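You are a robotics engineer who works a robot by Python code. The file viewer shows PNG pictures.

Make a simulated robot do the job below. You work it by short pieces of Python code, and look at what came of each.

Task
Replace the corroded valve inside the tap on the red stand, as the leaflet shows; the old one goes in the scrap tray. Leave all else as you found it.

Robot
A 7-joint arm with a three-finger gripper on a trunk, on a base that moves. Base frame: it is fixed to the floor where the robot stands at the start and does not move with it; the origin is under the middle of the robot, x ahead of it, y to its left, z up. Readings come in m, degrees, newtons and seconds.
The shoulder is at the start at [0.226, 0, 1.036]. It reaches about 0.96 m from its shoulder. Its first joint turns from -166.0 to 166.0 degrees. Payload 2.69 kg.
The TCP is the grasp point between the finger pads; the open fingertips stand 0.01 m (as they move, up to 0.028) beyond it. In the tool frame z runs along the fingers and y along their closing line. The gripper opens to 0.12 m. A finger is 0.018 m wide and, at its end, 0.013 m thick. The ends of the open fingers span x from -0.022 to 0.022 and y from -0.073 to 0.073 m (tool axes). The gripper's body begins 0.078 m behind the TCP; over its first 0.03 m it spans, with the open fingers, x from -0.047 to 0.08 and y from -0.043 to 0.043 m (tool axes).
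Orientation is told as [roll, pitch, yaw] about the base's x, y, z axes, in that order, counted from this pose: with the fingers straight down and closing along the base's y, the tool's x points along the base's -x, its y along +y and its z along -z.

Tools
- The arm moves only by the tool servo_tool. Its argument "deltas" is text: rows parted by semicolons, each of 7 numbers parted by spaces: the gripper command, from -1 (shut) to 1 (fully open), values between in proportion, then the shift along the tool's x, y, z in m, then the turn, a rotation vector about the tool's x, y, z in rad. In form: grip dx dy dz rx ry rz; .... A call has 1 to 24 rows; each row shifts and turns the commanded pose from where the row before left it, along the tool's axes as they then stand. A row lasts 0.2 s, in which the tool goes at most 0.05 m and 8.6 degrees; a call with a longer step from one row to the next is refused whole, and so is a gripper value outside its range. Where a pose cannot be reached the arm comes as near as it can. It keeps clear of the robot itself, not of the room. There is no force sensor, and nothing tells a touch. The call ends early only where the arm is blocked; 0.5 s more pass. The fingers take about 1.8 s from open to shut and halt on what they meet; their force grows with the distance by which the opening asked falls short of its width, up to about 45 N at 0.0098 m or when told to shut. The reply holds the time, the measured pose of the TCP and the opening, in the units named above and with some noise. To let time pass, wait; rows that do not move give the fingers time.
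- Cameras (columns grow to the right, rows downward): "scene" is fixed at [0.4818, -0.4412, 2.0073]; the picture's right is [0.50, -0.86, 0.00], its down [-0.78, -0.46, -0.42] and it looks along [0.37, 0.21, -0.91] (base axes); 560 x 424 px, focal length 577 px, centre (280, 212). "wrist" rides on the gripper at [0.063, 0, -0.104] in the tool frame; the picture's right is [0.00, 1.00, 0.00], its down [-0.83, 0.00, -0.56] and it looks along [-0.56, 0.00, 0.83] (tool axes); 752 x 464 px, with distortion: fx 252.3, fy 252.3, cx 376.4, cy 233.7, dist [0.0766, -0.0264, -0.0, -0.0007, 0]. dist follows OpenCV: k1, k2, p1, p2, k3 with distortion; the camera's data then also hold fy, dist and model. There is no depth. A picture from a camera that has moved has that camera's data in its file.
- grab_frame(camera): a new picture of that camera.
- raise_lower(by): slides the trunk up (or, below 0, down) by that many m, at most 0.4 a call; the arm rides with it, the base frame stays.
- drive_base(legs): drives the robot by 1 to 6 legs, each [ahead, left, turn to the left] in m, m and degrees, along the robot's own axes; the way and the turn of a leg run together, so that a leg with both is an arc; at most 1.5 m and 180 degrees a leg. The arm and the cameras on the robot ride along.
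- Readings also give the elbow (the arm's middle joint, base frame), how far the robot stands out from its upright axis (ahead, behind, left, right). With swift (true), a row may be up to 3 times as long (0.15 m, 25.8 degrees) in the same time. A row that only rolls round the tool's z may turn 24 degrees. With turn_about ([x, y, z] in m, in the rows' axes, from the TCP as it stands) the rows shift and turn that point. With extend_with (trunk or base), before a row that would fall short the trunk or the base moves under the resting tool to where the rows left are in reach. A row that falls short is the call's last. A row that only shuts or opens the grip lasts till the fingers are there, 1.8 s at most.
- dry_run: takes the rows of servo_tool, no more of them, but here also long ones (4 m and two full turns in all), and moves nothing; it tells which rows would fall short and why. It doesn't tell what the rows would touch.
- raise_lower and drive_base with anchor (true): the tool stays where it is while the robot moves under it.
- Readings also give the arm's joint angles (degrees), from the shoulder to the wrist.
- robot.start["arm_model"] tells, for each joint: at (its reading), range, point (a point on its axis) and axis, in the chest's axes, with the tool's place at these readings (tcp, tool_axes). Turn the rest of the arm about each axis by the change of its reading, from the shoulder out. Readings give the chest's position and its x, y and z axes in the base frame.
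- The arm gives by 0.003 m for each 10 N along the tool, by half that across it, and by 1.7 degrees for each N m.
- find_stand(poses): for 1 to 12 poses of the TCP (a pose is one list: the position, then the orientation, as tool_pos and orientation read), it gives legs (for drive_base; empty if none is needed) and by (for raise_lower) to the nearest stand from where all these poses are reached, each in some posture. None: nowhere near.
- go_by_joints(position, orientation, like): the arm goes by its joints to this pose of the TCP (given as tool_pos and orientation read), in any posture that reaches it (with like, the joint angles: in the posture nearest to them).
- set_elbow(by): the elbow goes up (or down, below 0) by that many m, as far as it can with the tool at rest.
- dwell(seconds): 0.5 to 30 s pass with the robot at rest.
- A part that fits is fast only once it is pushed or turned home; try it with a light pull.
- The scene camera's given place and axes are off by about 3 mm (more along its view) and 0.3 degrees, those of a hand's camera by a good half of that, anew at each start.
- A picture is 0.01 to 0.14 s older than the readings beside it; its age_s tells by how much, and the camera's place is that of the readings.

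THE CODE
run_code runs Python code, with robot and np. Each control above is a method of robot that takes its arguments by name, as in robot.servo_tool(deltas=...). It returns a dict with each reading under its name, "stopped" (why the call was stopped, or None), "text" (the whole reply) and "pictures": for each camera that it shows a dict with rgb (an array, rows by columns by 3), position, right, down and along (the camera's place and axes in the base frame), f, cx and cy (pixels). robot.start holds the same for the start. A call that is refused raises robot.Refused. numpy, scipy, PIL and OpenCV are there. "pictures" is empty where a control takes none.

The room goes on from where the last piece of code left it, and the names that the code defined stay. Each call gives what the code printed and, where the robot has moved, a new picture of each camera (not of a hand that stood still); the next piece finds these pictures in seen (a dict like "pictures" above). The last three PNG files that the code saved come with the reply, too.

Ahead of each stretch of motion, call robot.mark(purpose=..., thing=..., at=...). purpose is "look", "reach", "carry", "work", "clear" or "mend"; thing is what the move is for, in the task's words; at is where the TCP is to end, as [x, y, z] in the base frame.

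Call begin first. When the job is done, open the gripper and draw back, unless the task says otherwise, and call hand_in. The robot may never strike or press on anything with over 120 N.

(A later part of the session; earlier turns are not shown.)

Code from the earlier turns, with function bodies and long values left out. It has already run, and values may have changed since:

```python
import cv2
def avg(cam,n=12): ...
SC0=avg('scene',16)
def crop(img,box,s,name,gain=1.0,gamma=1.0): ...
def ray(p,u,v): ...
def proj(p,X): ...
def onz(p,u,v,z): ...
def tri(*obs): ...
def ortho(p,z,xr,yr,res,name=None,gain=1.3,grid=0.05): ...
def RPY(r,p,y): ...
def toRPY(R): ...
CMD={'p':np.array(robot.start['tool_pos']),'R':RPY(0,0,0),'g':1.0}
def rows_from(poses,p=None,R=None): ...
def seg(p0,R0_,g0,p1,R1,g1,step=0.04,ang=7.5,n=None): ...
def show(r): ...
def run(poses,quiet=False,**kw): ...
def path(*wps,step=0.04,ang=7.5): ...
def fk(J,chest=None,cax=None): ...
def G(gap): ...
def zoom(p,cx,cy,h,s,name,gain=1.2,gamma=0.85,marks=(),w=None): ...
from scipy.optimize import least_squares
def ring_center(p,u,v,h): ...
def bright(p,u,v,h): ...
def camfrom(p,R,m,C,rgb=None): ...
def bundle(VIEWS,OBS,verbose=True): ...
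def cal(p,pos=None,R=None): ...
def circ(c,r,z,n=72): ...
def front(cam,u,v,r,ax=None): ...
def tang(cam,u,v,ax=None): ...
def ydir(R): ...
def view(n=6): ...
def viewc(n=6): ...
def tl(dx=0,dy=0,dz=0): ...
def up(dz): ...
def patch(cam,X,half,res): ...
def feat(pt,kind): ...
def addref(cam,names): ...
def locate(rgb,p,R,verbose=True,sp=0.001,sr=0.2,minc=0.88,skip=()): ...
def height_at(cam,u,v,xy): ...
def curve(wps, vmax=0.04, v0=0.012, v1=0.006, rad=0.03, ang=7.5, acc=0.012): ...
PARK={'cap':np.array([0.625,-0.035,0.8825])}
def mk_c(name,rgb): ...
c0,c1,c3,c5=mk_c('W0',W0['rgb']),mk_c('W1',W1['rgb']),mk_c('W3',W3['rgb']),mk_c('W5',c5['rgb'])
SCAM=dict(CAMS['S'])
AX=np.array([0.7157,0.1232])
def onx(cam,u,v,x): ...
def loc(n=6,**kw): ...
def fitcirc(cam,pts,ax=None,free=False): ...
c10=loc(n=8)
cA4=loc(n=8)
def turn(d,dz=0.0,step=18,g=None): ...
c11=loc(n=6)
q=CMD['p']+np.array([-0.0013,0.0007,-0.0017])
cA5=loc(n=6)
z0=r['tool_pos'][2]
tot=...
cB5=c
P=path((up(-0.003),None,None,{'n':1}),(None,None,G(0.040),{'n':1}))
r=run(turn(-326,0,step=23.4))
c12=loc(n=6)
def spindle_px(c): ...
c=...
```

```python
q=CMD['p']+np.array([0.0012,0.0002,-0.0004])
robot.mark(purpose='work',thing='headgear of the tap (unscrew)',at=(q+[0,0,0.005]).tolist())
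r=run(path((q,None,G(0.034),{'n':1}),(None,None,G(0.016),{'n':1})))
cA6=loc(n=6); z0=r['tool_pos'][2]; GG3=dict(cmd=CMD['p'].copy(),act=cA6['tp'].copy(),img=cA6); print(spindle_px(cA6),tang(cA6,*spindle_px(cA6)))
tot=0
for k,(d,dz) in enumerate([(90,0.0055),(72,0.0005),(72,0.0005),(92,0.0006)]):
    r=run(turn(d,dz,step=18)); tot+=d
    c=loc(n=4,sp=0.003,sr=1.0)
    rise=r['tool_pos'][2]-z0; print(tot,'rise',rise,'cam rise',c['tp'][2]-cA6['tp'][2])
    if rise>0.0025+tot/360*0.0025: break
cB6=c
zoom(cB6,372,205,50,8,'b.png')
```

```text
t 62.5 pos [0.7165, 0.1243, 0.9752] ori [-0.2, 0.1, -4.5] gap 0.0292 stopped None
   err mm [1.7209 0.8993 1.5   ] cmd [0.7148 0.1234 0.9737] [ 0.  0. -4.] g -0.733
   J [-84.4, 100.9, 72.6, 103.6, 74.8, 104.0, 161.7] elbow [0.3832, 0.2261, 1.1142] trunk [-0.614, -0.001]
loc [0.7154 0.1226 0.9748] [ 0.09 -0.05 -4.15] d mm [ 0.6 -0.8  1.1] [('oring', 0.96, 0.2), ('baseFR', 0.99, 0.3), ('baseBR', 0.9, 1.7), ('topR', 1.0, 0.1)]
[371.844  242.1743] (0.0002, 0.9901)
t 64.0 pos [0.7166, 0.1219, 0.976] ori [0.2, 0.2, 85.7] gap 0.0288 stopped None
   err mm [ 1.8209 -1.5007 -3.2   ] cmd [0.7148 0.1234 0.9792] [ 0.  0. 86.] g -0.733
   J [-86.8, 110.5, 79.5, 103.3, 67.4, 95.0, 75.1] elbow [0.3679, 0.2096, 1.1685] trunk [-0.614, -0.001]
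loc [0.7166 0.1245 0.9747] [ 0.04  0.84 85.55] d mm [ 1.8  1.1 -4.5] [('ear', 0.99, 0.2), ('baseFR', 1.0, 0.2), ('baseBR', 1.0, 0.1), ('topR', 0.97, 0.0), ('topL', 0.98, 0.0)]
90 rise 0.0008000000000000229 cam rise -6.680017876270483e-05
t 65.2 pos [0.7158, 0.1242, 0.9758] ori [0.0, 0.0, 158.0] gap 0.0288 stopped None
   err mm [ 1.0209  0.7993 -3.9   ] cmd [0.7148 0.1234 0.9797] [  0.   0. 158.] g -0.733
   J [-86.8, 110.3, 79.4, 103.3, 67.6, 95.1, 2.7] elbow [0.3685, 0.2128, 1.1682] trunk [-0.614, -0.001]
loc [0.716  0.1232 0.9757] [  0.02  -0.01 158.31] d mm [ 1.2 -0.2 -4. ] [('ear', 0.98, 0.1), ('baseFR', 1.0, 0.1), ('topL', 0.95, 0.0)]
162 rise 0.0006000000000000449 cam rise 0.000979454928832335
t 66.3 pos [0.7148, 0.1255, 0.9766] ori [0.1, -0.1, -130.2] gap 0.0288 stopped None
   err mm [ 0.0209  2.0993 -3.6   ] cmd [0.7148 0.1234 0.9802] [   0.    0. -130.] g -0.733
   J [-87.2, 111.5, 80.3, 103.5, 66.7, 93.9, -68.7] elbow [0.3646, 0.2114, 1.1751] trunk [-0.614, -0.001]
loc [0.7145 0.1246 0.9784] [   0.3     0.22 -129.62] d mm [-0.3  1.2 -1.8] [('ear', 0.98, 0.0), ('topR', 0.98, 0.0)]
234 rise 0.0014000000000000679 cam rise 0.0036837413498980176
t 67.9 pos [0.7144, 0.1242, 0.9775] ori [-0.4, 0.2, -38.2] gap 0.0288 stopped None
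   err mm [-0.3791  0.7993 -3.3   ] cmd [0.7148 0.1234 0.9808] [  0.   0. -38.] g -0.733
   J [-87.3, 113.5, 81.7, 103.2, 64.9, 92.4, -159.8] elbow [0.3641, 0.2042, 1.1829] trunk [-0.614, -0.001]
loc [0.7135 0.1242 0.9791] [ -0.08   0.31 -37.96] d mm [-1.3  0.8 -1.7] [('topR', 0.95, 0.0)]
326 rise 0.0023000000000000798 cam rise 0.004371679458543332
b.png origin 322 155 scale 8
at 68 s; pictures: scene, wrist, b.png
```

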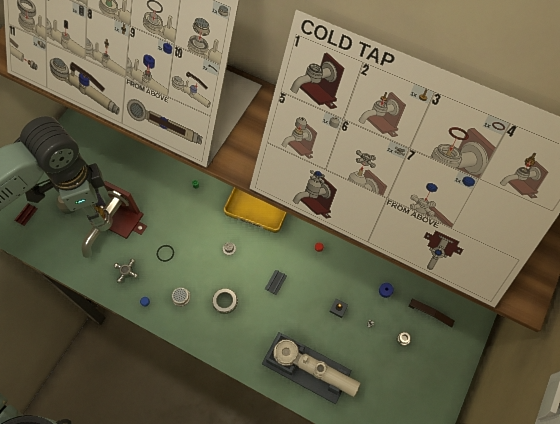

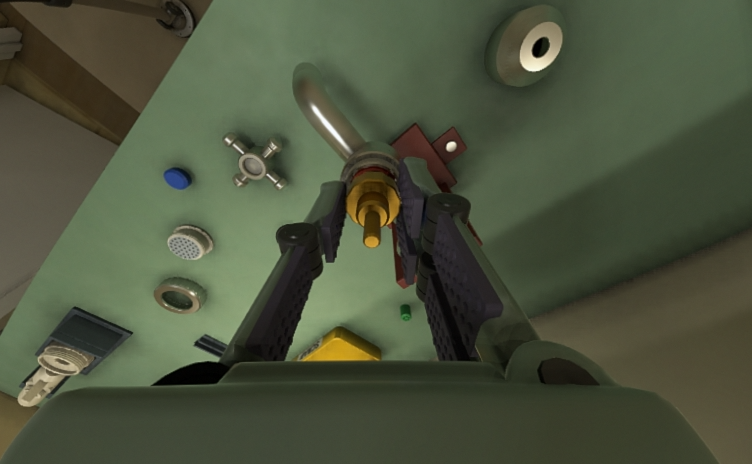

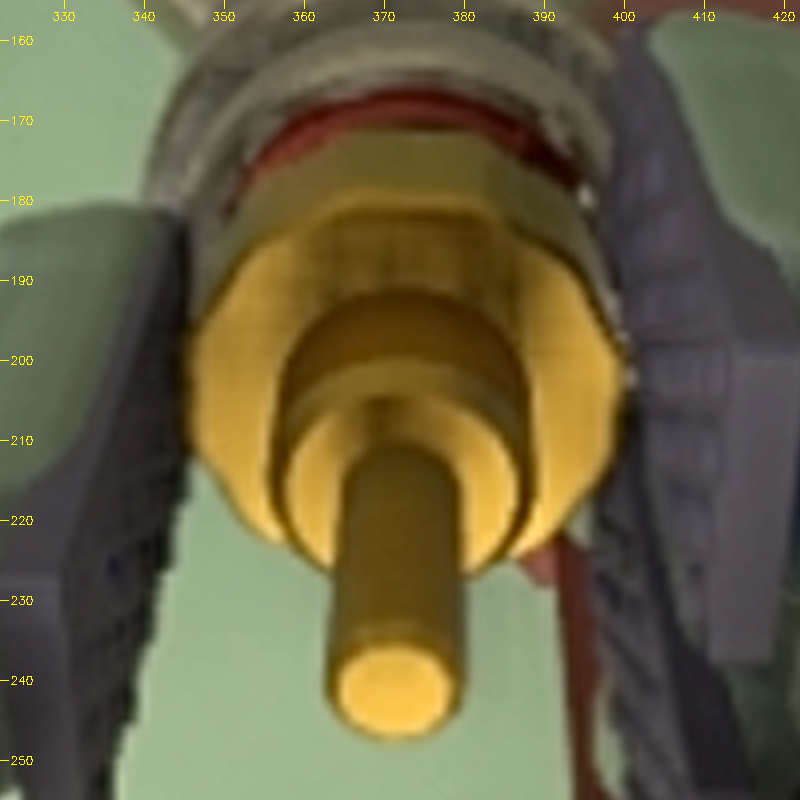

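```python
robot.mark(purpose='work',thing='headgear of the tap (unscrew, new grip)',at=up(-0.005).tolist())
P=path((up(-0.005),None,None,{'n':1}),(None,None,G(0.040),{'n':1}))
r=run(P,quiet=True)
r=run(turn(-326,0,step=23.4))
c13=loc(n=6); uv=spindle_px(c13); zt=tang(c13,*uv)[1]; print(uv,tang(c13,*uv))
tgt=np.array([0.7156,0.1227,zt-0.0157]); d=tgt-c13['tp']; print('corr',d)
assert np.abs(d).max()<0.004
q=CMD['p']+d
robot.mark(purpose='work',thing='headgear of the tap (unscrew)',at=(q+[0,0,0.005]).tolist())
r=run(path((q,None,G(0.034),{'n':1}),(None,None,G(0.016),{'n':1})))
cA7=loc(n=6); z0=r['tool_pos'][2]; GG4=dict(cmd=CMD['p'].copy(),act=cA7['tp'].copy(),img=cA7); print(spindle_px(cA7),tang(cA7,*spindle_px(cA7)))
tot=0
for k,(d,dz) in enumerate([(54,0.005),(60,0.0004),(72,0.0005),(70,0.0004),(70,0.0004)]):
    r=run(turn(d,dz,step=18)); tot+=d
    c=loc(n=4,sp=0.003,sr=1.0)
    rise=r['tool_pos'][2]-z0; print(tot,'rise',rise,'cam rise',c['tp'][2]-cA7['tp'][2])
    if rise>0.0025+tot/360*0.0022: break
cB7=c
zoom(cB7,372,205,50,8,'b.png')
```

```text
t 71.9 pos [0.7159, 0.1247, 0.9766] ori [-0.1, -0.2, -4.7] gap 0.0399 stopped None
   err mm [1.1209 1.2993 0.8   ] cmd [0.7148 0.1234 0.9758] [ 0.  0. -4.] g -0.333
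   J [-84.5, 101.2, 72.9, 103.5, 74.8, 103.5, 162.3] elbow [0.3826, 0.2258, 1.1161] trunk [-0.614, -0.001]
loc [0.7166 0.1233 0.9762] [ 0.18 -0.21 -4.36] d mm [ 1.8 -0.1  0.4] [('oring', 0.96, 0.3), ('baseFR', 0.99, 0.6), ('baseBR', 0.96, 0.6), ('topR', 1.0, 0.2)]
[369.3509 240.5877] (0.0005, 0.9918)
corr [-0.001  -0.0006 -0.0001]
t 72.7 pos [0.7161, 0.1231, 0.9768] ori [0.0, -0.1, -4.2] gap 0.0287 stopped None
   err mm [2.2886 0.2648 1.0953] cmd [0.7138 0.1228 0.9757] [ 0.  0. -4.] g -0.733
   J [-84.7, 101.2, 72.9, 103.8, 74.7, 103.4, 161.6] elbow [0.3782, 0.2272, 1.1172] trunk [-0.614, -0.001]
loc [0.7162 0.1227 0.9752] [ 0.11 -0.15 -4.12] d mm [ 2.4 -0.2 -0.5] [('oring', 0.96, 0.1), ('baseFR', 0.99, 0.3), ('topR', 1.0, 0.1)]
[371.6071 243.2857] (0.0002, 0.9923)
t 73.8 pos [0.7165, 0.1231, 0.9771] ori [0.1, -0.1, 49.5] gap 0.0287 stopped None
   err mm [ 2.6886  0.2648 -3.6047] cmd [0.7138 0.1228 0.9807] [ 0.  0. 50.] g -0.733
   J [-85.9, 106.0, 76.3, 103.7, 71.1, 98.9, 109.4] elbow [0.3749, 0.2198, 1.1408] trunk [-0.614, -0.001]
loc [0.7165 0.1235 0.9756] [ 0.06  0.1  49.58] d mm [ 2.7  0.7 -5.1] [('ear', 0.99, 0.2), ('baseFR', 0.99, 0.2), ('baseBR', 1.0, 0.1), ('topR', 1.0, 0.1), ('topL', 1.0, 0.3), ('green', 0.92, 0.2)]
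54 rise 0.00029999999999996696 cam rise 0.00037942874861385256
t 74.9 pos [0.7166, 0.1244, 0.9767] ori [0.3, 0.0, 109.7] gap 0.0287 stopped None
   err mm [ 2.7886  1.5648 -4.4047] cmd [0.7138 0.1228 0.9811] [  0.   0. 110.] g -0.733
   J [-87.0, 111.3, 80.1, 103.3, 66.9, 94.2, 51.3] elbow [0.3646, 0.2099, 1.1722] trunk [-0.614, -0.001]
loc [0.7161 0.1233 0.9764] [  0.08  -0.01 109.93] d mm [ 2.3  0.4 -4.7] [('ear', 0.99, 0.0), ('baseFR', 1.0, 0.2), ('baseBR', 0.99, 0.1), ('topR', 0.99, 0.1), ('topL', 0.99, 0.1)]
114 rise -9.999999999998899e-05 cam rise 0.00120212050768842
t 76.3 pos [0.7163, 0.1247, 0.9772] ori [0.0, -0.3, -178.0] gap 0.0287 stopped None
   err mm [ 2.4886  1.8648 -4.4047] cmd [0.7138 0.1228 0.9816] [   0.    0. -178.] g -0.733
   J [-86.7, 110.3, 79.3, 103.2, 67.6, 95.4, -21.3] elbow [0.3697, 0.2139, 1.1687] trunk [-0.614, -0.001]
loc [0.7157 0.1231 0.9765] [  -0.11   -0.16 -177.93] d mm [ 1.9  0.3 -5.1] [('oring', 0.92, 0.1), ('ear', 0.98, 0.2), ('baseFR', 1.0, 0.2)]
186 rise 0.00039999999999995595 cam rise 0.0013473697024418696
t 77.4 pos [0.7146, 0.1237, 0.9787] ori [-0.1, 0.0, -108.1] gap 0.0287 stopped None
   err mm [ 0.7886  0.8648 -3.3047] cmd [0.7138 0.1228 0.982 ] [   0.    0. -108.] g -0.733
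   J [-87.3, 112.4, 80.7, 103.6, 66.1, 93.3, -90.6] elbow [0.3657, 0.2095, 1.1775] trunk [-0.614, -0.001]
loc [0.7165 0.121  0.9747] [  -0.32    0.1  -107.85] d mm [ 2.7 -1.8 -7.3] [('topR', 0.99, 0.0), ('topL', 0.92, 0.0)]
256 rise 0.0019000000000000128 cam rise -0.000532760931130305
t 78.6 pos [0.7147, 0.1233, 0.9791] ori [-0.1, 0.2, -38.5] gap 0.0287 stopped None
   err mm [ 0.8886  0.4648 -3.3047] cmd [0.7138 0.1228 0.9824] [  0.   0. -38.] g -0.733
   J [-87.2, 112.1, 80.4, 103.5, 66.2, 93.6, -160.4] elbow [0.3657, 0.2082, 1.1766] trunk [-0.614, -0.001]
loc [0.7131 0.1243 0.981 ] [ -0.02   0.29 -37.85] d mm [-0.7  1.5 -1.4] [('topR', 0.92, 0.0)]
326 rise 0.0022999999999999687 cam rise 0.005783301113114425
b.png origin 322 155 scale 8
at 79 s; pictures: scene, wrist, b.png
```

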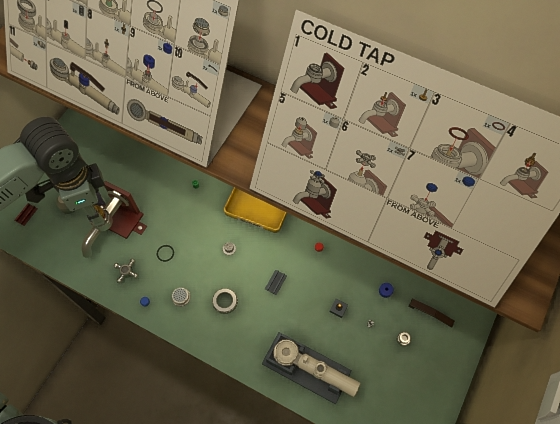

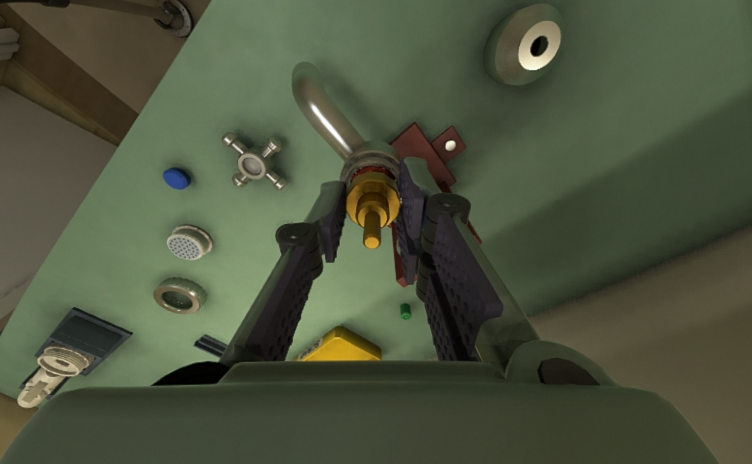

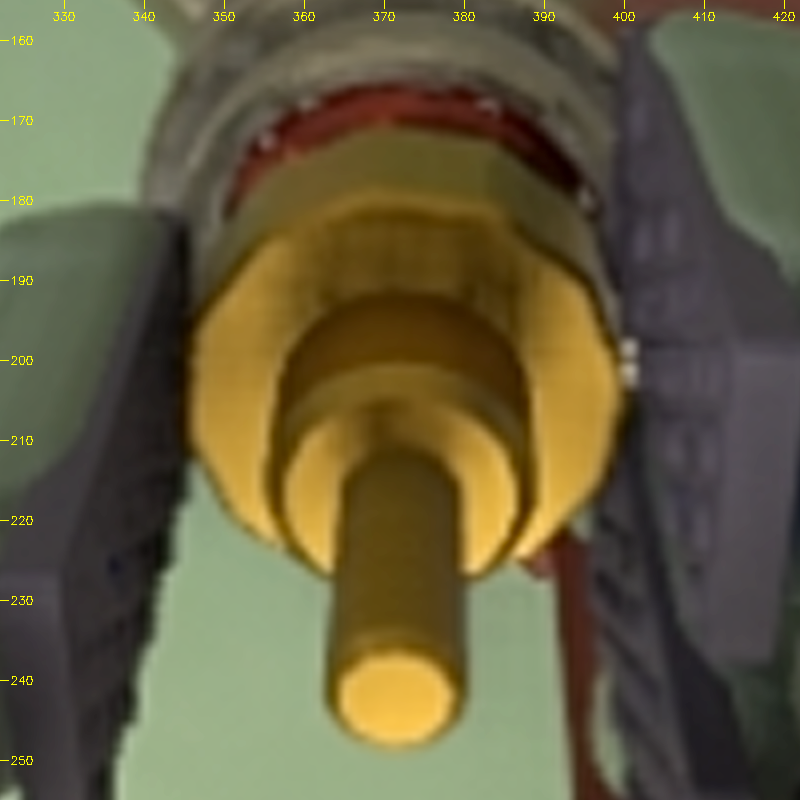

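```python
robot.mark(purpose='work',thing='headgear of the tap (unscrew, new grip)',at=up(-0.0045).tolist())
P=path((up(-0.0045),None,None,{'n':1}),(None,None,G(0.040),{'n':1}))
r=run(P,quiet=True)
r=run(turn(-326,0,step=23.4))
c14=loc(n=8); uv=spindle_px(c14); zt=tang(c14,*uv)[1]; print(uv,tang(c14,*uv))
zoom(c14,372,205,50,8,'b.png')
s=avg('scene',8); zoom(s,100,215,25,16,'a.png',1.7)
```

```text
t 82.7 pos [0.7151, 0.123, 0.9788] ori [0.0, 0.1, -4.7] gap 0.0399 stopped None
   err mm [1.2886 0.1648 0.8953] cmd [0.7138 0.1228 0.9779] [ 0.  0. -4.] g -0.333
   J [-84.8, 102.5, 73.3, 103.5, 73.5, 102.8, 162.4] elbow [0.3843, 0.2253, 1.1282] trunk [-0.614, -0.001]
loc [0.7149 0.1216 0.9785] [ 0.12 -0.12 -4.36] d mm [ 1.1 -1.2  0.6] [('oring', 0.96, 0.2), ('baseFR', 0.99, 0.5), ('baseBR', 0.97, 0.5), ('topR', 1.0, 0.2)]
[373.9643 242.125 ] (0.0003, 0.9931)
b.png origin 322 155 scale 8
a.png origin 75 190 scale 16
at 83 s; pictures: scene, wrist, b.png, a.png
```

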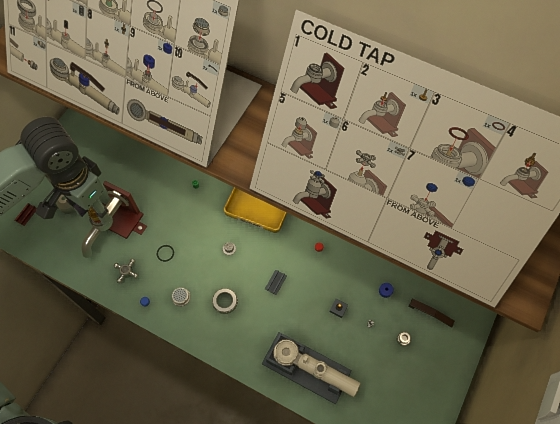

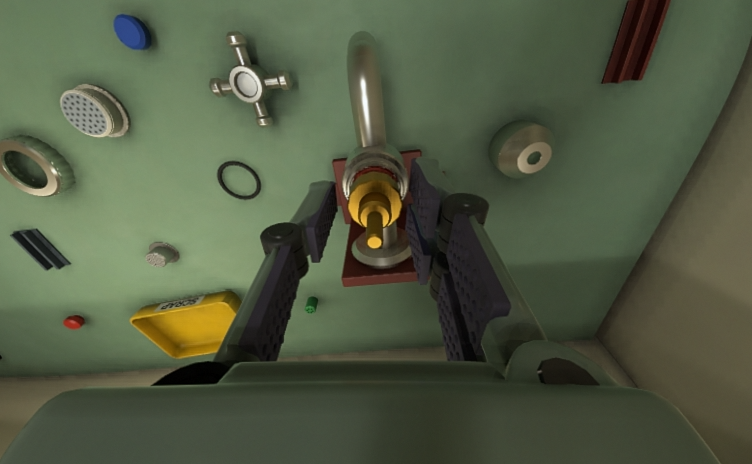

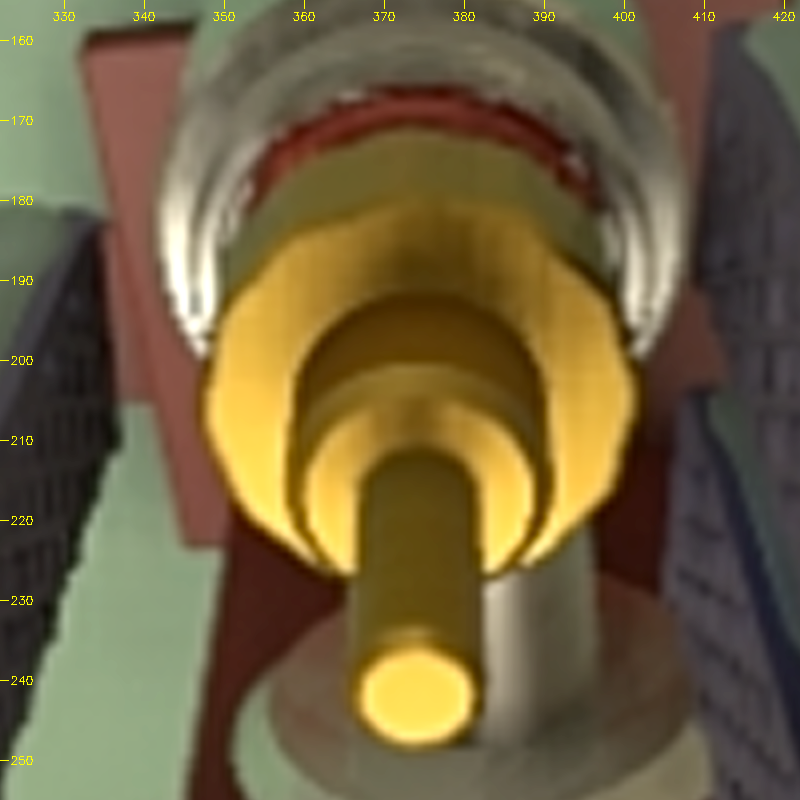

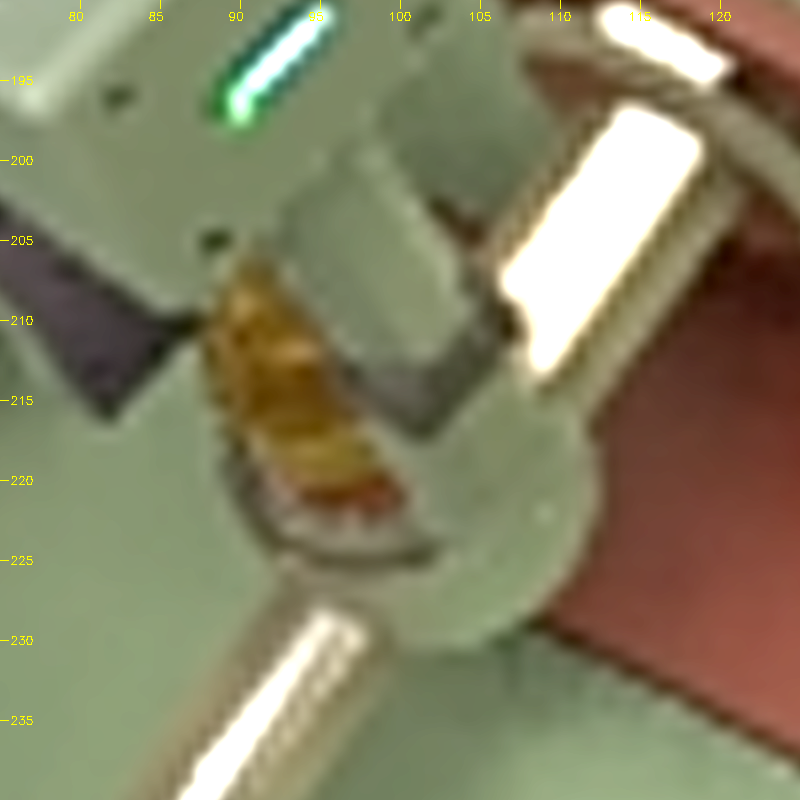

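```python
def unscrew_stroke(c):
    uv=spindle_px(c); zt=tang(c,*uv)[1]
    tgt=np.array([0.7156,0.1227,zt-0.0157]); d=tgt-c['tp']; print('corr',d)
    assert np.abs(d).max()<0.004
    q=CMD['p']+d
    robot.mark(purpose='work',thing='headgear of the tap (unscrew)',at=(q+[0,0,0.005]).tolist())
    r=run(path((q,None,G(0.034),{'n':1}),(None,None,G(0.016),{'n':1})))
    cA=loc(n=6); z0=r['tool_pos'][2]; GL=dict(cmd=CMD['p'].copy(),act=cA['tp'].copy(),img=cA); print(spindle_px(cA),tang(cA,*spindle_px(cA)))
    tot=0; free=False
    for k,(d,dz) in enumerate([(72,0.005),(72,0.0004),(90,0.0005),(92,0.0005)]):
        r=run(turn(d,dz,step=18)); tot+=d
        rise=r['tool_pos'][2]-z0; print(tot,'rise',rise)
        if rise>0.0025+tot/360*0.0018: free=True; break
    GL['tot']=tot; GL['free']=free
    return GL
GG5=unscrew_stroke(c14)
cB8=loc(n=6,sp=0.003,sr=0.5); zoom(cB8,372,205,50,8,'b.png')
```

```text
corr [ 0.0007  0.0011 -0.0011]
t 83.7 pos [0.7159, 0.1235, 0.9785] ori [0.0, 0.1, -4.6] gap 0.0285 stopped None
   err mm [ 1.3937 -0.3926  1.7018] cmd [0.7145 0.1239 0.9768] [ 0.  0. -4.] g -0.733
   J [-84.8, 102.5, 73.5, 103.4, 73.7, 102.8, 162.4] elbow [0.3799, 0.2243, 1.1231] trunk [-0.614, -0.001]
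loc [0.716  0.1229 0.977 ] [ 0.08 -0.07 -4.46] d mm [ 1.5 -1.   0.2] [('oring', 0.96, 0.2), ('baseFR', 0.99, 0.2), ('topR', 1.0, 0.1)]
[371.     242.7455] (0.0002, 0.9935)
t 85.0 pos [0.7161, 0.1238, 0.9789] ori [-0.1, 0.3, 67.7] gap 0.0285 stopped None
   err mm [ 1.5937 -0.0926 -2.8982] cmd [0.7145 0.1239 0.9818] [ 0.  0. 68.] g -0.733
   J [-86.7, 109.9, 79.1, 103.2, 67.8, 95.5, 92.9] elbow [0.3677, 0.2123, 1.167] trunk [-0.614, -0.001]
72 rise 0.00039999999999995595
t 86.3 pos [0.7165, 0.1258, 0.9827] ori [0.2, -0.1, 139.9] gap 0.0285 stopped None
   err mm [1.9937 1.9074 0.5018] cmd [0.7145 0.1239 0.9822] [  0.   0. 140.] g -0.733
   J [-86.6, 110.4, 78.7, 102.6, 67.4, 96.1, 21.0] elbow [0.3686, 0.2138, 1.1683] trunk [-0.614, -0.001]
144 rise 0.0041999999999999815
loc [0.7155 0.1243 0.9824] [ -0.06   0.1  140.09] d mm [1.  0.4 0.2] [('baseFR', 1.0, 0.0), ('topL', 0.96, 0.0)]
b.png origin 322 155 scale 8
at 86 s; pictures: scene, wrist, b.png
```

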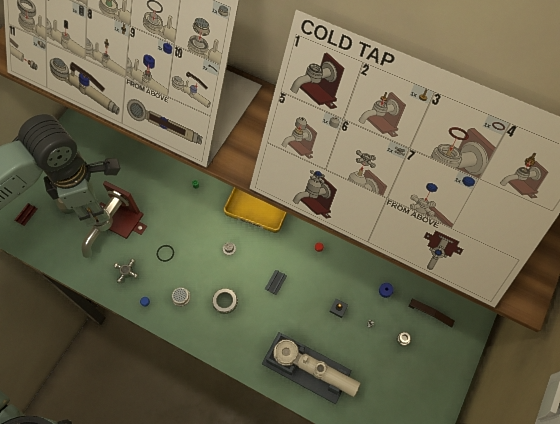

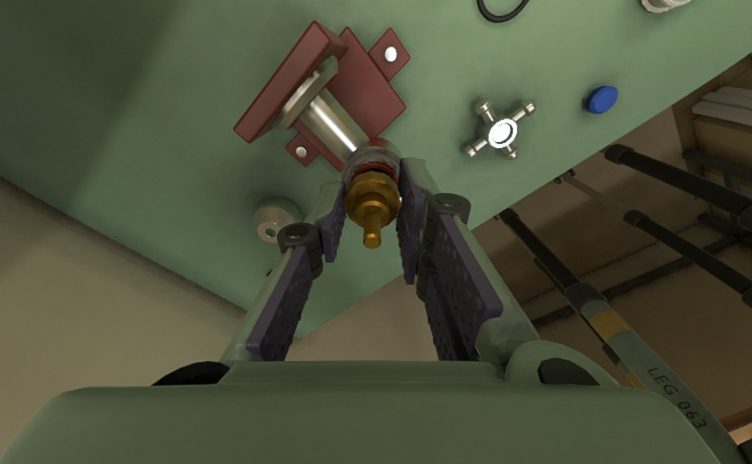

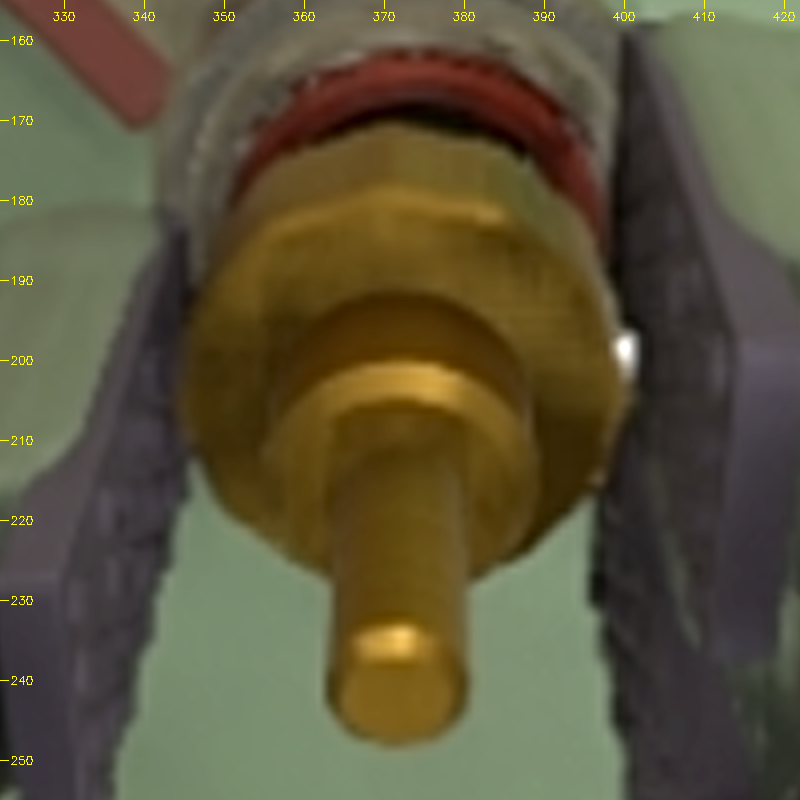

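```python
GG5['rel']=dict(cmd=CMD['p'].copy(),act=cB8['tp'].copy(),img=cB8)
PARK['head']=np.array([0.645,0.222,0.889])
p0=CMD['p'].copy()
P=curve([(up(0.028),),(p0+[-0.004,0.006,0.045],RPY(0,0,120)),([0.665,0.195,1.01],RPY(0,0,60)),(PARK['head']+[0,0,0.06],RPY(0,0,40)),(PARK['head']+[0,0,0.008],)],rad=0.015,v0=0.008,ang=8.3)
print(len(P),robot.dry_run(deltas=rows_from(P))['text'])
robot.mark(purpose='carry',thing='headgear of the tap',at=PARK['head'].tolist())
r=run(P)
c=viewc(); zoom(c,372,205,50,8,'b.png')
s=avg('scene',10); SCAM['rgb']=s['rgb']; zoom(s,100,217,20,24,'a.png',1.7)
```

```text
18 every row is in reach
t 90.2 pos [0.6466, 0.2222, 0.8969] ori [0.3, 0.1, 39.6] gap 0.0285 stopped None
   err mm [ 1.6  0.2 -0.1] cmd [0.645 0.222 0.897] [ 0.  0. 40.] g -0.733
   J [-99.9, 98.8, 82.4, 106.7, 79.5, 94.9, 132.7] elbow [0.2876, 0.2376, 1.0959] trunk [-0.614, -0.001]
b.png origin 322 155 scale 8
a.png origin 80 197 scale 24
at 90 s; pictures: scene, wrist, b.png, a.png
```

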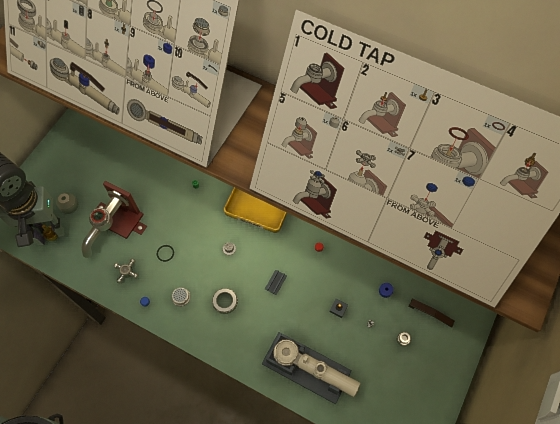

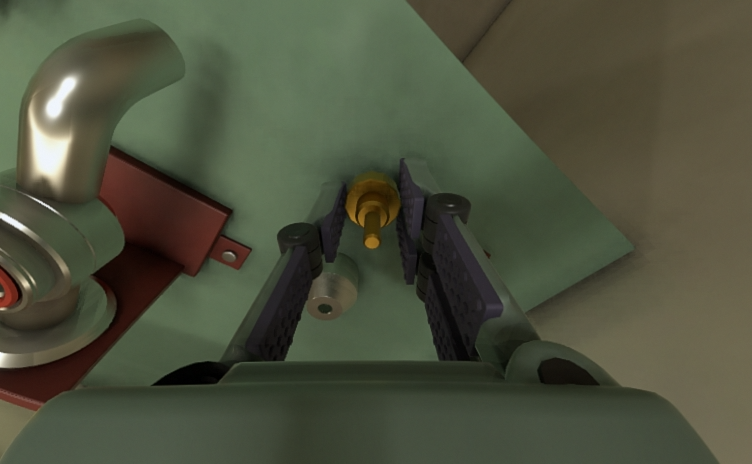

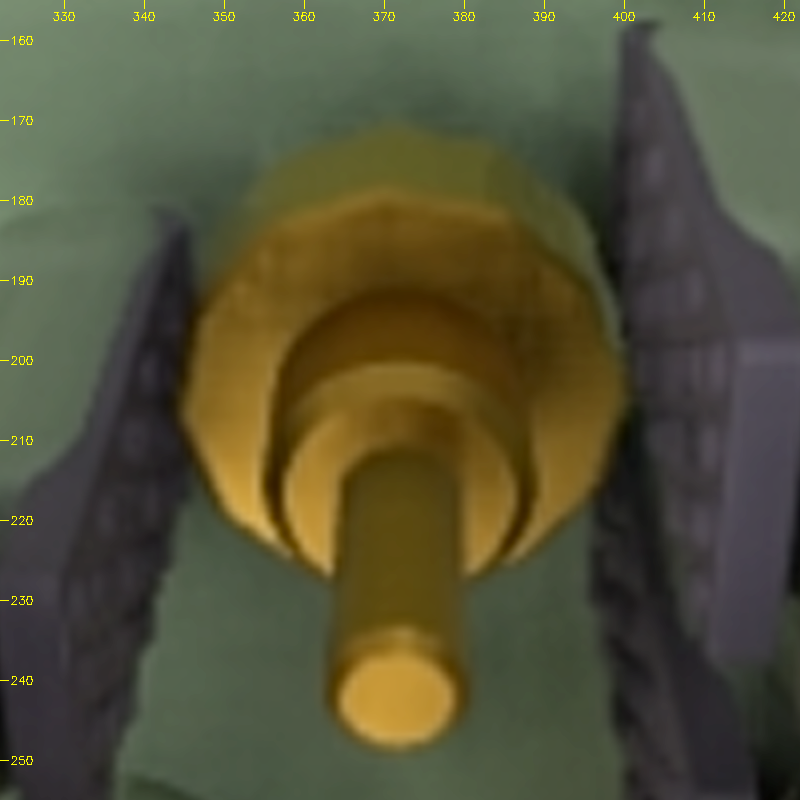

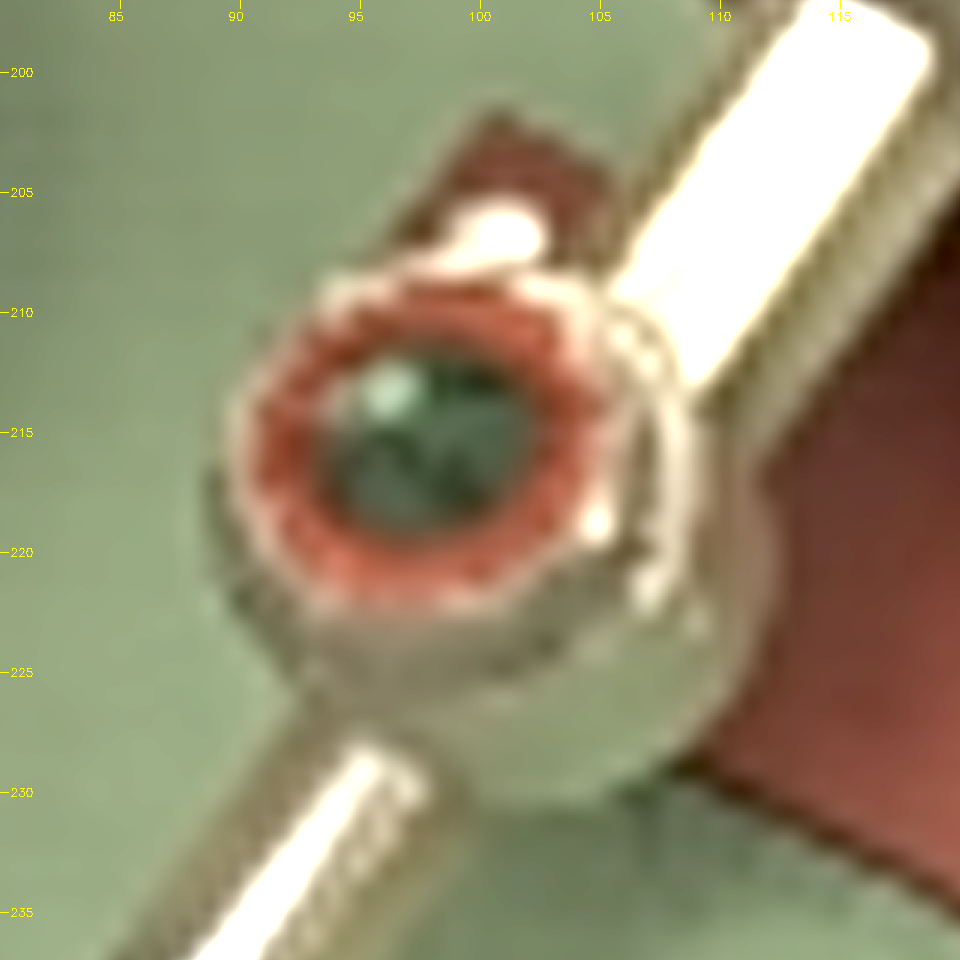

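```python
cpre=c
r=run(path((up(-0.0095),None,None,{'n':3})))
c=viewc(); zoom(c,372,205,50,8,'b.png')
def flowz(ca,cb,pts):
    a=cv2.cvtColor(ca['rgb'],cv2.COLOR_RGB2GRAY); b=cv2.cvtColor(cb['rgb'],cv2.COLOR_RGB2GRAY)
    uv=np.array([q[:2] for q in pts],np.float32); g=np.array([proj(cb,onz(ca,*q)) for q in pts],np.float32)
    o,st,e=cv2.calcOpticalFlowPyrLK(a,b,uv[:,None],g[:,None].copy(),winSize=(15,15),maxLevel=2,flags=cv2.OPTFLOW_USE_INITIAL_FLOW)
    X=np.array([onz(ca,*q) for q in pts])
    s=least_squares(lambda x:(proj(dict(cb,position=ca['position']+x),X)-o[:,0]).ravel(),np.zeros(3),loss='soft_l1',f_scale=0.3,x_scale=1e-3)
    return s.x*1000,np.round(s.fun,1)
print(flowz(cpre,c,[(229,256,0.854),(252,250,0.852),(241,269,0.852),(232,210,0.856),(195,276,0.856),(633,246,0.85),(325,308,0.888)]))
```

```text
t 91.1 pos [0.6476, 0.2215, 0.8889] ori [0.3, 0.1, 39.6] gap 0.0285 stopped None
   err mm [ 2.6 -0.5  1.4] cmd [0.645  0.222  0.8875] [ 0.  0. 40.] g -0.733
   J [-99.9, 98.2, 83.1, 107.0, 80.3, 94.4, 132.6] elbow [0.2902, 0.2322, 1.0933] trunk [-0.614, -0.001]
b.png origin 322 155 scale 8
(array([-0.097 ,  0.4721, -7.7378]), array([-0.1, -0. , -0.1, -0.2,  0.4, -0.1,  0.1,  0.2,  0. , -0.1,  0. , -0.2, -0.2,  0.6]))
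at 91 s; pictures: scene, wrist, b.png
```

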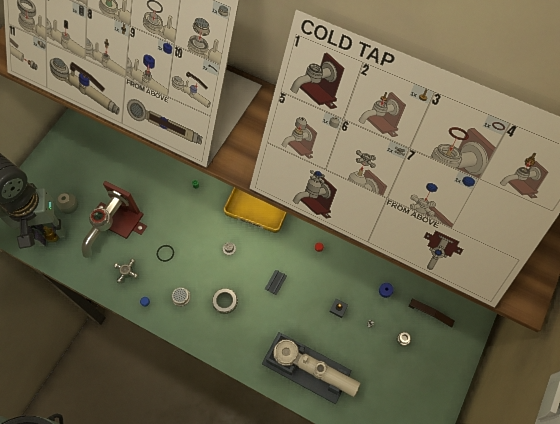

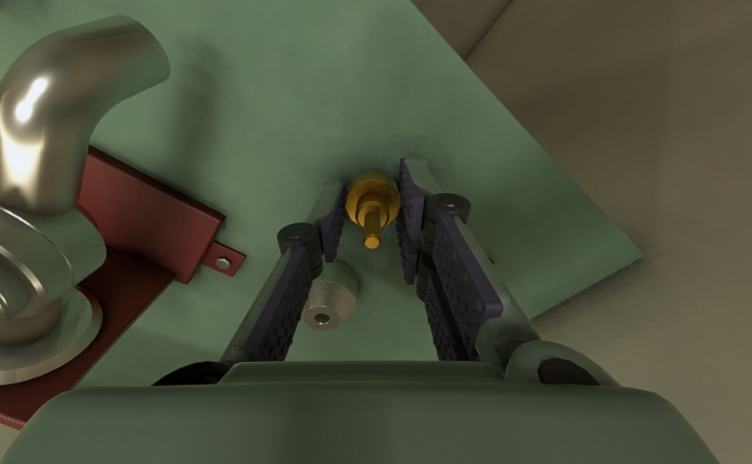

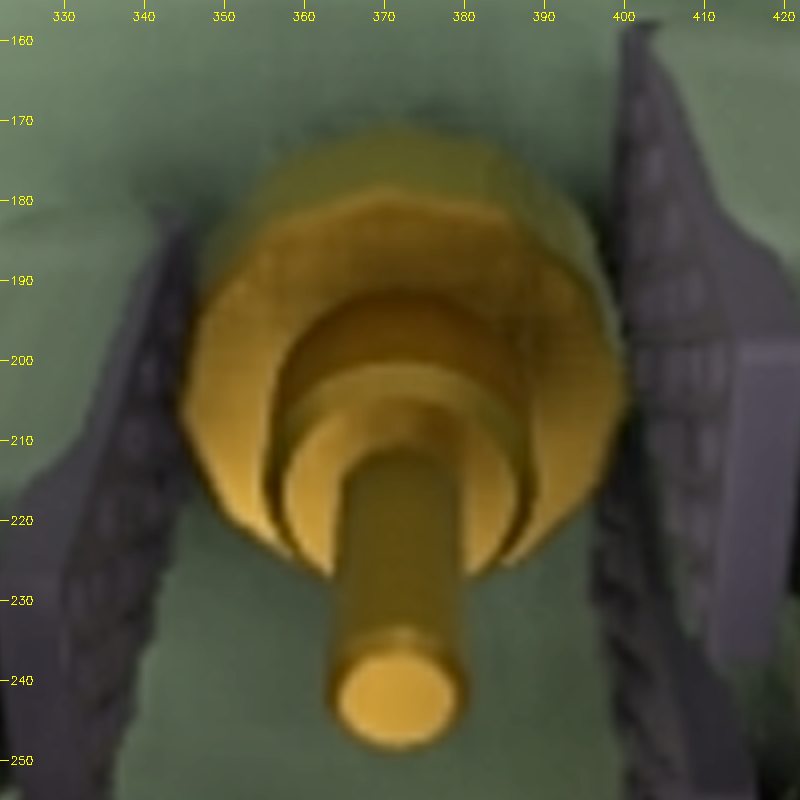

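```python
HP=dict(cmd=CMD['p'].copy(),meas=np.array(r['tool_pos']),img=c)
robot.mark(purpose='clear',thing='headgear of the tap',at=up(0.06).tolist())
r=run(path((up(0.0012),None,G(0.042),{'n':1})))
cHeadRel=viewc(); HP['rel']=cHeadRel; HP['relcmd']=CMD['p'].copy()
zoom(cHeadRel,372,205,50,6,'a.png')
uv=spindle_px(cHeadRel); print(uv)
```

```text
t 91.8 pos [0.6465, 0.2228, 0.8886] ori [0.3, 0.1, 39.6] gap 0.0415 stopped None
   err mm [ 1.5  0.8 -0.1] cmd [0.645  0.222  0.8887] [ 0.  0. 40.] g -0.3
   J [-100.0, 98.3, 83.0, 106.9, 80.2, 94.4, 132.8] elbow [0.2871, 0.235, 1.0916] trunk [-0.614, -0.001]
a.png origin 322 155 scale 6
[369.2095 240.7048]
at 92 s; pictures: scene, wrist, a.png
```

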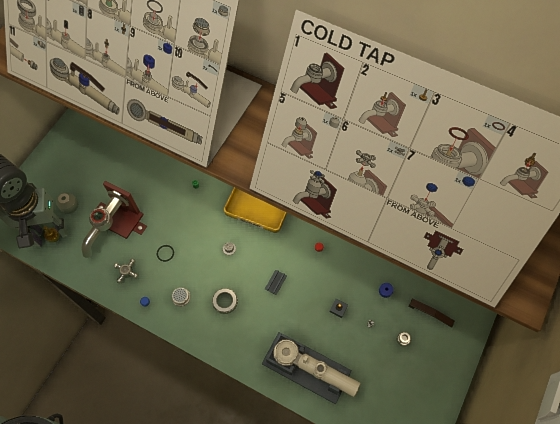

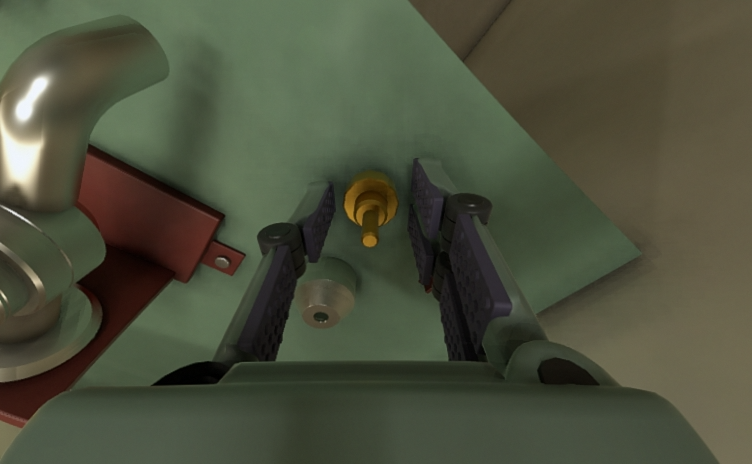

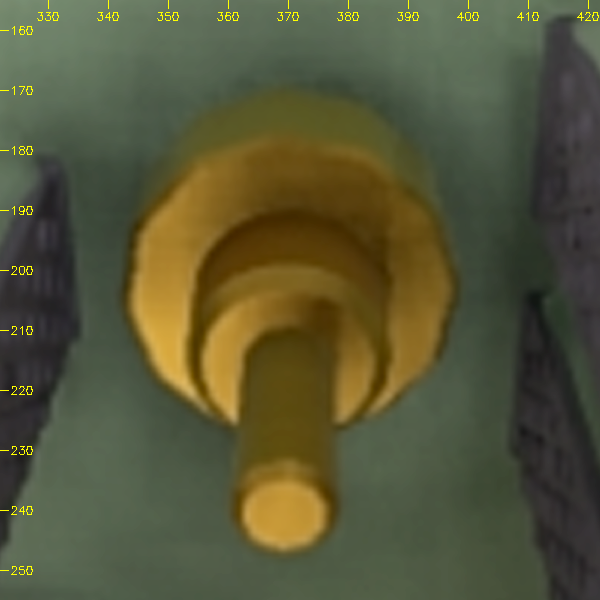

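```python
Rv=RPY(0,0,20)
pv=np.r_[AX,0.995]-0.0065*Rv[:,0]
P=curve([(up(0.065),),([0.675,0.18,1.005],RPY(0,0,28),G(0.036)),(pv+[-0.005,0.007,0.014],Rv,G(0.03)),(pv,Rv,G(0.03))],rad=0.025)
robot.mark(purpose='reach',thing='corroded valve',at=pv.tolist())
r=run(P)
c15=loc(sp=0.002,n=12)
zoom(c15,372,170,40,14,'a.png',1.5)
```

```text
t 94.2 pos [0.7244, 0.1238, 0.994] ori [0.2, 0.3, 19.7] gap 0.0304 stopped None
   err mm [ 2.592  -1.6231 -1.    ] cmd [0.7218 0.1254 0.995 ] [ 0.  0. 20.] g -0.5
   J [-84.0, 106.7, 75.0, 100.4, 70.4, 101.4, 139.8] elbow [0.3841, 0.2161, 1.1527] trunk [-0.614, -0.001]
loc [0.724  0.1245 0.9945] [ 0.11  0.39 19.89] d mm [ 2.2 -0.9 -0.5] [('oring', 0.95, 0.1), ('ear', 1.0, 0.1), ('baseFR', 1.0, 0.3), ('topL', 0.99, 0.0), ('green', 0.93, 0.2)]
a.png origin 332 130 scale 14
at 94 s; pictures: scene, wrist, a.png
```

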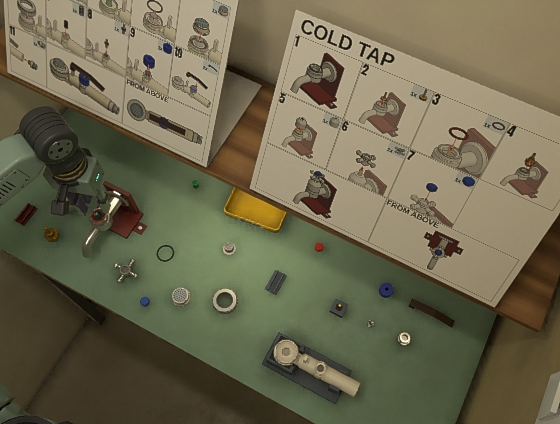

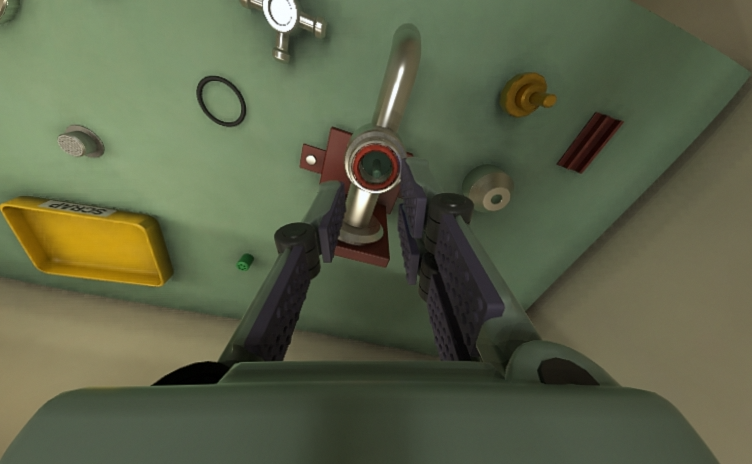

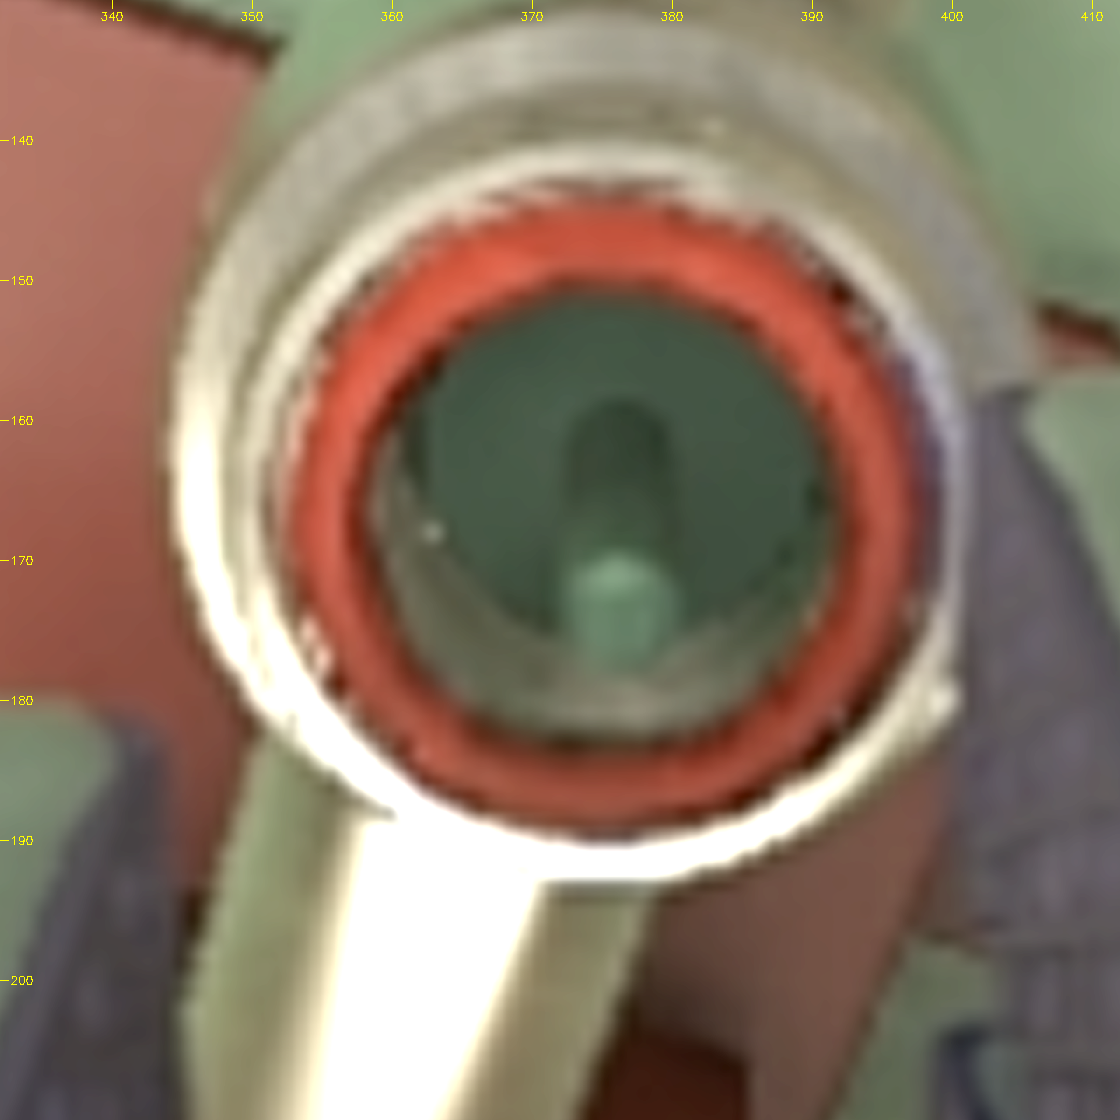

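```python
print('ring outer',fitcirc(c15,[(352.3,167),(397.9,167),(375.5,143.9),(375.3,189.8),(359,151),(391.5,151),(359,183),(391,183)]))
print('ring inner',fitcirc(c15,[(358.3,167),(391.6,167),(375.3,150.6),(375.3,183.0),(363.5,155),(387,155),(363.5,179),(387,179)]))
print('neck outer',fitcirc(c15,[(349.2,167),(401.3,167),(375.5,140.0),(375.3,193.0)]))
print('stem top',tang(c15,376.2,173.6),tang(c15,372.1,173.6),tang(c15,380.3,173.6))
print('tri stem top',tri((c15,376.2,173.6),(SCAM,96.4,213.3)),'ring ctr',tri((c15,375.1,166.9),(SCAM,97.6,215.4)))
print('stem base',front(c15,376.2,158.2,0.0025,AX+[0,0.0006]))
for z in (0.922,0.925,0.928): print(z,[np.linalg.norm(onz(c15,u,v,z)[:2]-AX-[0,0.0005]).round(4) for u,v in [(363,165),(367,172.5),(371,175.2),(382,175),(387,170),(390,163)]])
# new valve size from the first look
for cc_,nm in ((c1,'a.png'),):
    zoom(cc_,128,192,16,28,nm,1.6)
print(onz(c1,128.8,187.6,0.853))
```

```text
ring outer (array([0.0143, 0.9421, 0.    , 0.    ]), array([0.3, 0. , 0.4, 0.3, 0.3, 0.2, 0.1, 0.1]))
ring inner (array([0.0105, 0.941 , 0.    , 0.    ]), array([0.1, 0. , 0.2, 0.4, 0.1, 0.4, 0.1, 0.5]))
neck outer (array([0.0165, 0.942 , 0.    , 0.    ]), array([0.7, 0. , 0.4, 0.4]))
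stem top (0.0008, 0.9517) (0.0017, 0.9518) (0.0032, 0.9521)
tri stem top (array([0.716 , 0.1241, 0.9496]), [0.2, 0.2]) ring ctr (array([0.7149, 0.123 , 0.9422]), [0.0, 0.0])
stem base [0.7133 0.1232 0.9295]
0.922 [np.float64(0.01), np.float64(0.0117), np.float64(0.0124), np.float64(0.0126), np.float64(0.0114), np.float64(0.0105)]
0.925 [np.float64(0.0094), np.float64(0.0107), np.float64(0.0113), np.float64(0.0115), np.float64(0.0106), np.float64(0.0101)]
0.928 [np.float64(0.0089), np.float64(0.0098), np.float64(0.0102), np.float64(0.0105), np.float64(0.0098), np.float64(0.0097)]
a.png origin 112 176 scale 28
[ 0.9843 -0.4805  0.853 ]
at 94 s; pictures: a.png
```

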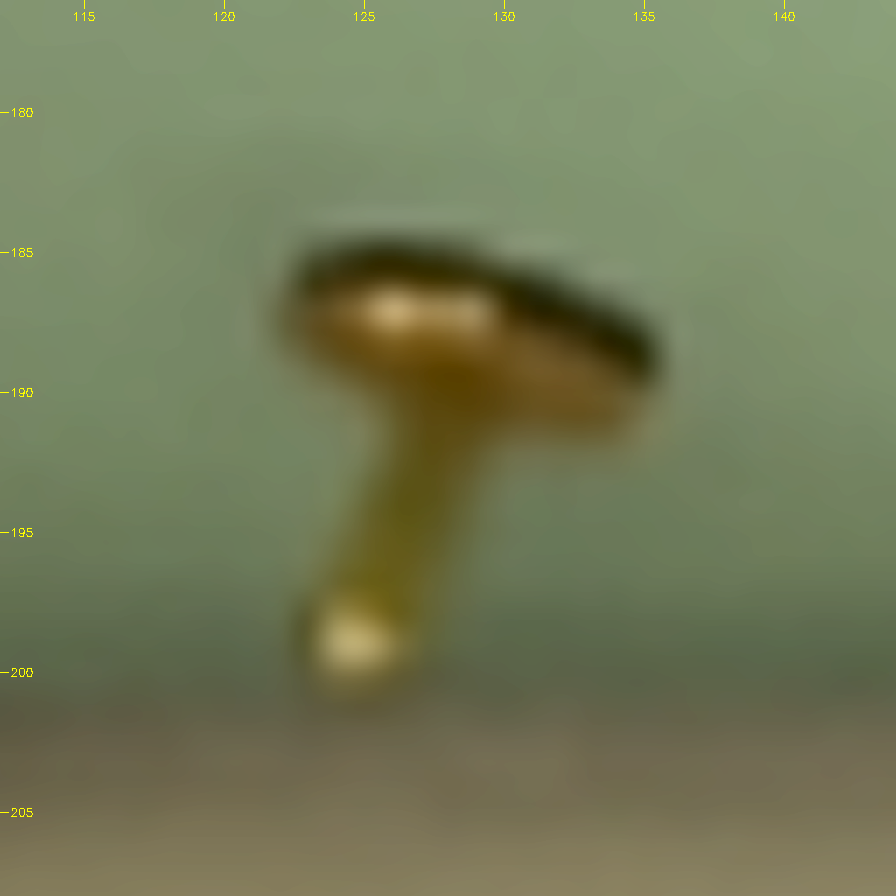

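```python
NV=onz(c1,128.8,187.3,0.8525)[:2]; print(NV)
print('disc sides',tang(c1,121.9,186.8,NV),tang(c1,135.6,189.3,NV),'stem top',tang(c1,124.5,199.6,NV),'disc top ctr',tang(c1,128.3,189.0,NV))
print(tang(c1,124.7,195,NV),tang(c1,128.7,195,NV))
zoom(c1,128,192,16,28,'a.png',1.6,marks=[proj(c1,circ(NV,*q)) for q in [(0.0095,0.850),(0.0095,0.856),(0.0025,0.879)]])
zoom(SC0,460,150,28,18,'b.png',1.3)
zoom(SC0,388,112,30,16,'c.png',1.3,w=45)
```

```text
[ 0.984  -0.4804]
disc sides (0.0092, 0.8555) (0.0101, 0.8528) stem top (0.0006, 0.8803) disc top ctr (0.0002, 0.8563)
(0.0015, 0.8708) (0.0037, 0.8686)
a.png origin 112 176 scale 28
b.png origin 432 122 scale 18
c.png origin 343 82 scale 16
at 94 s; pictures: a.png, b.png, c.png
```

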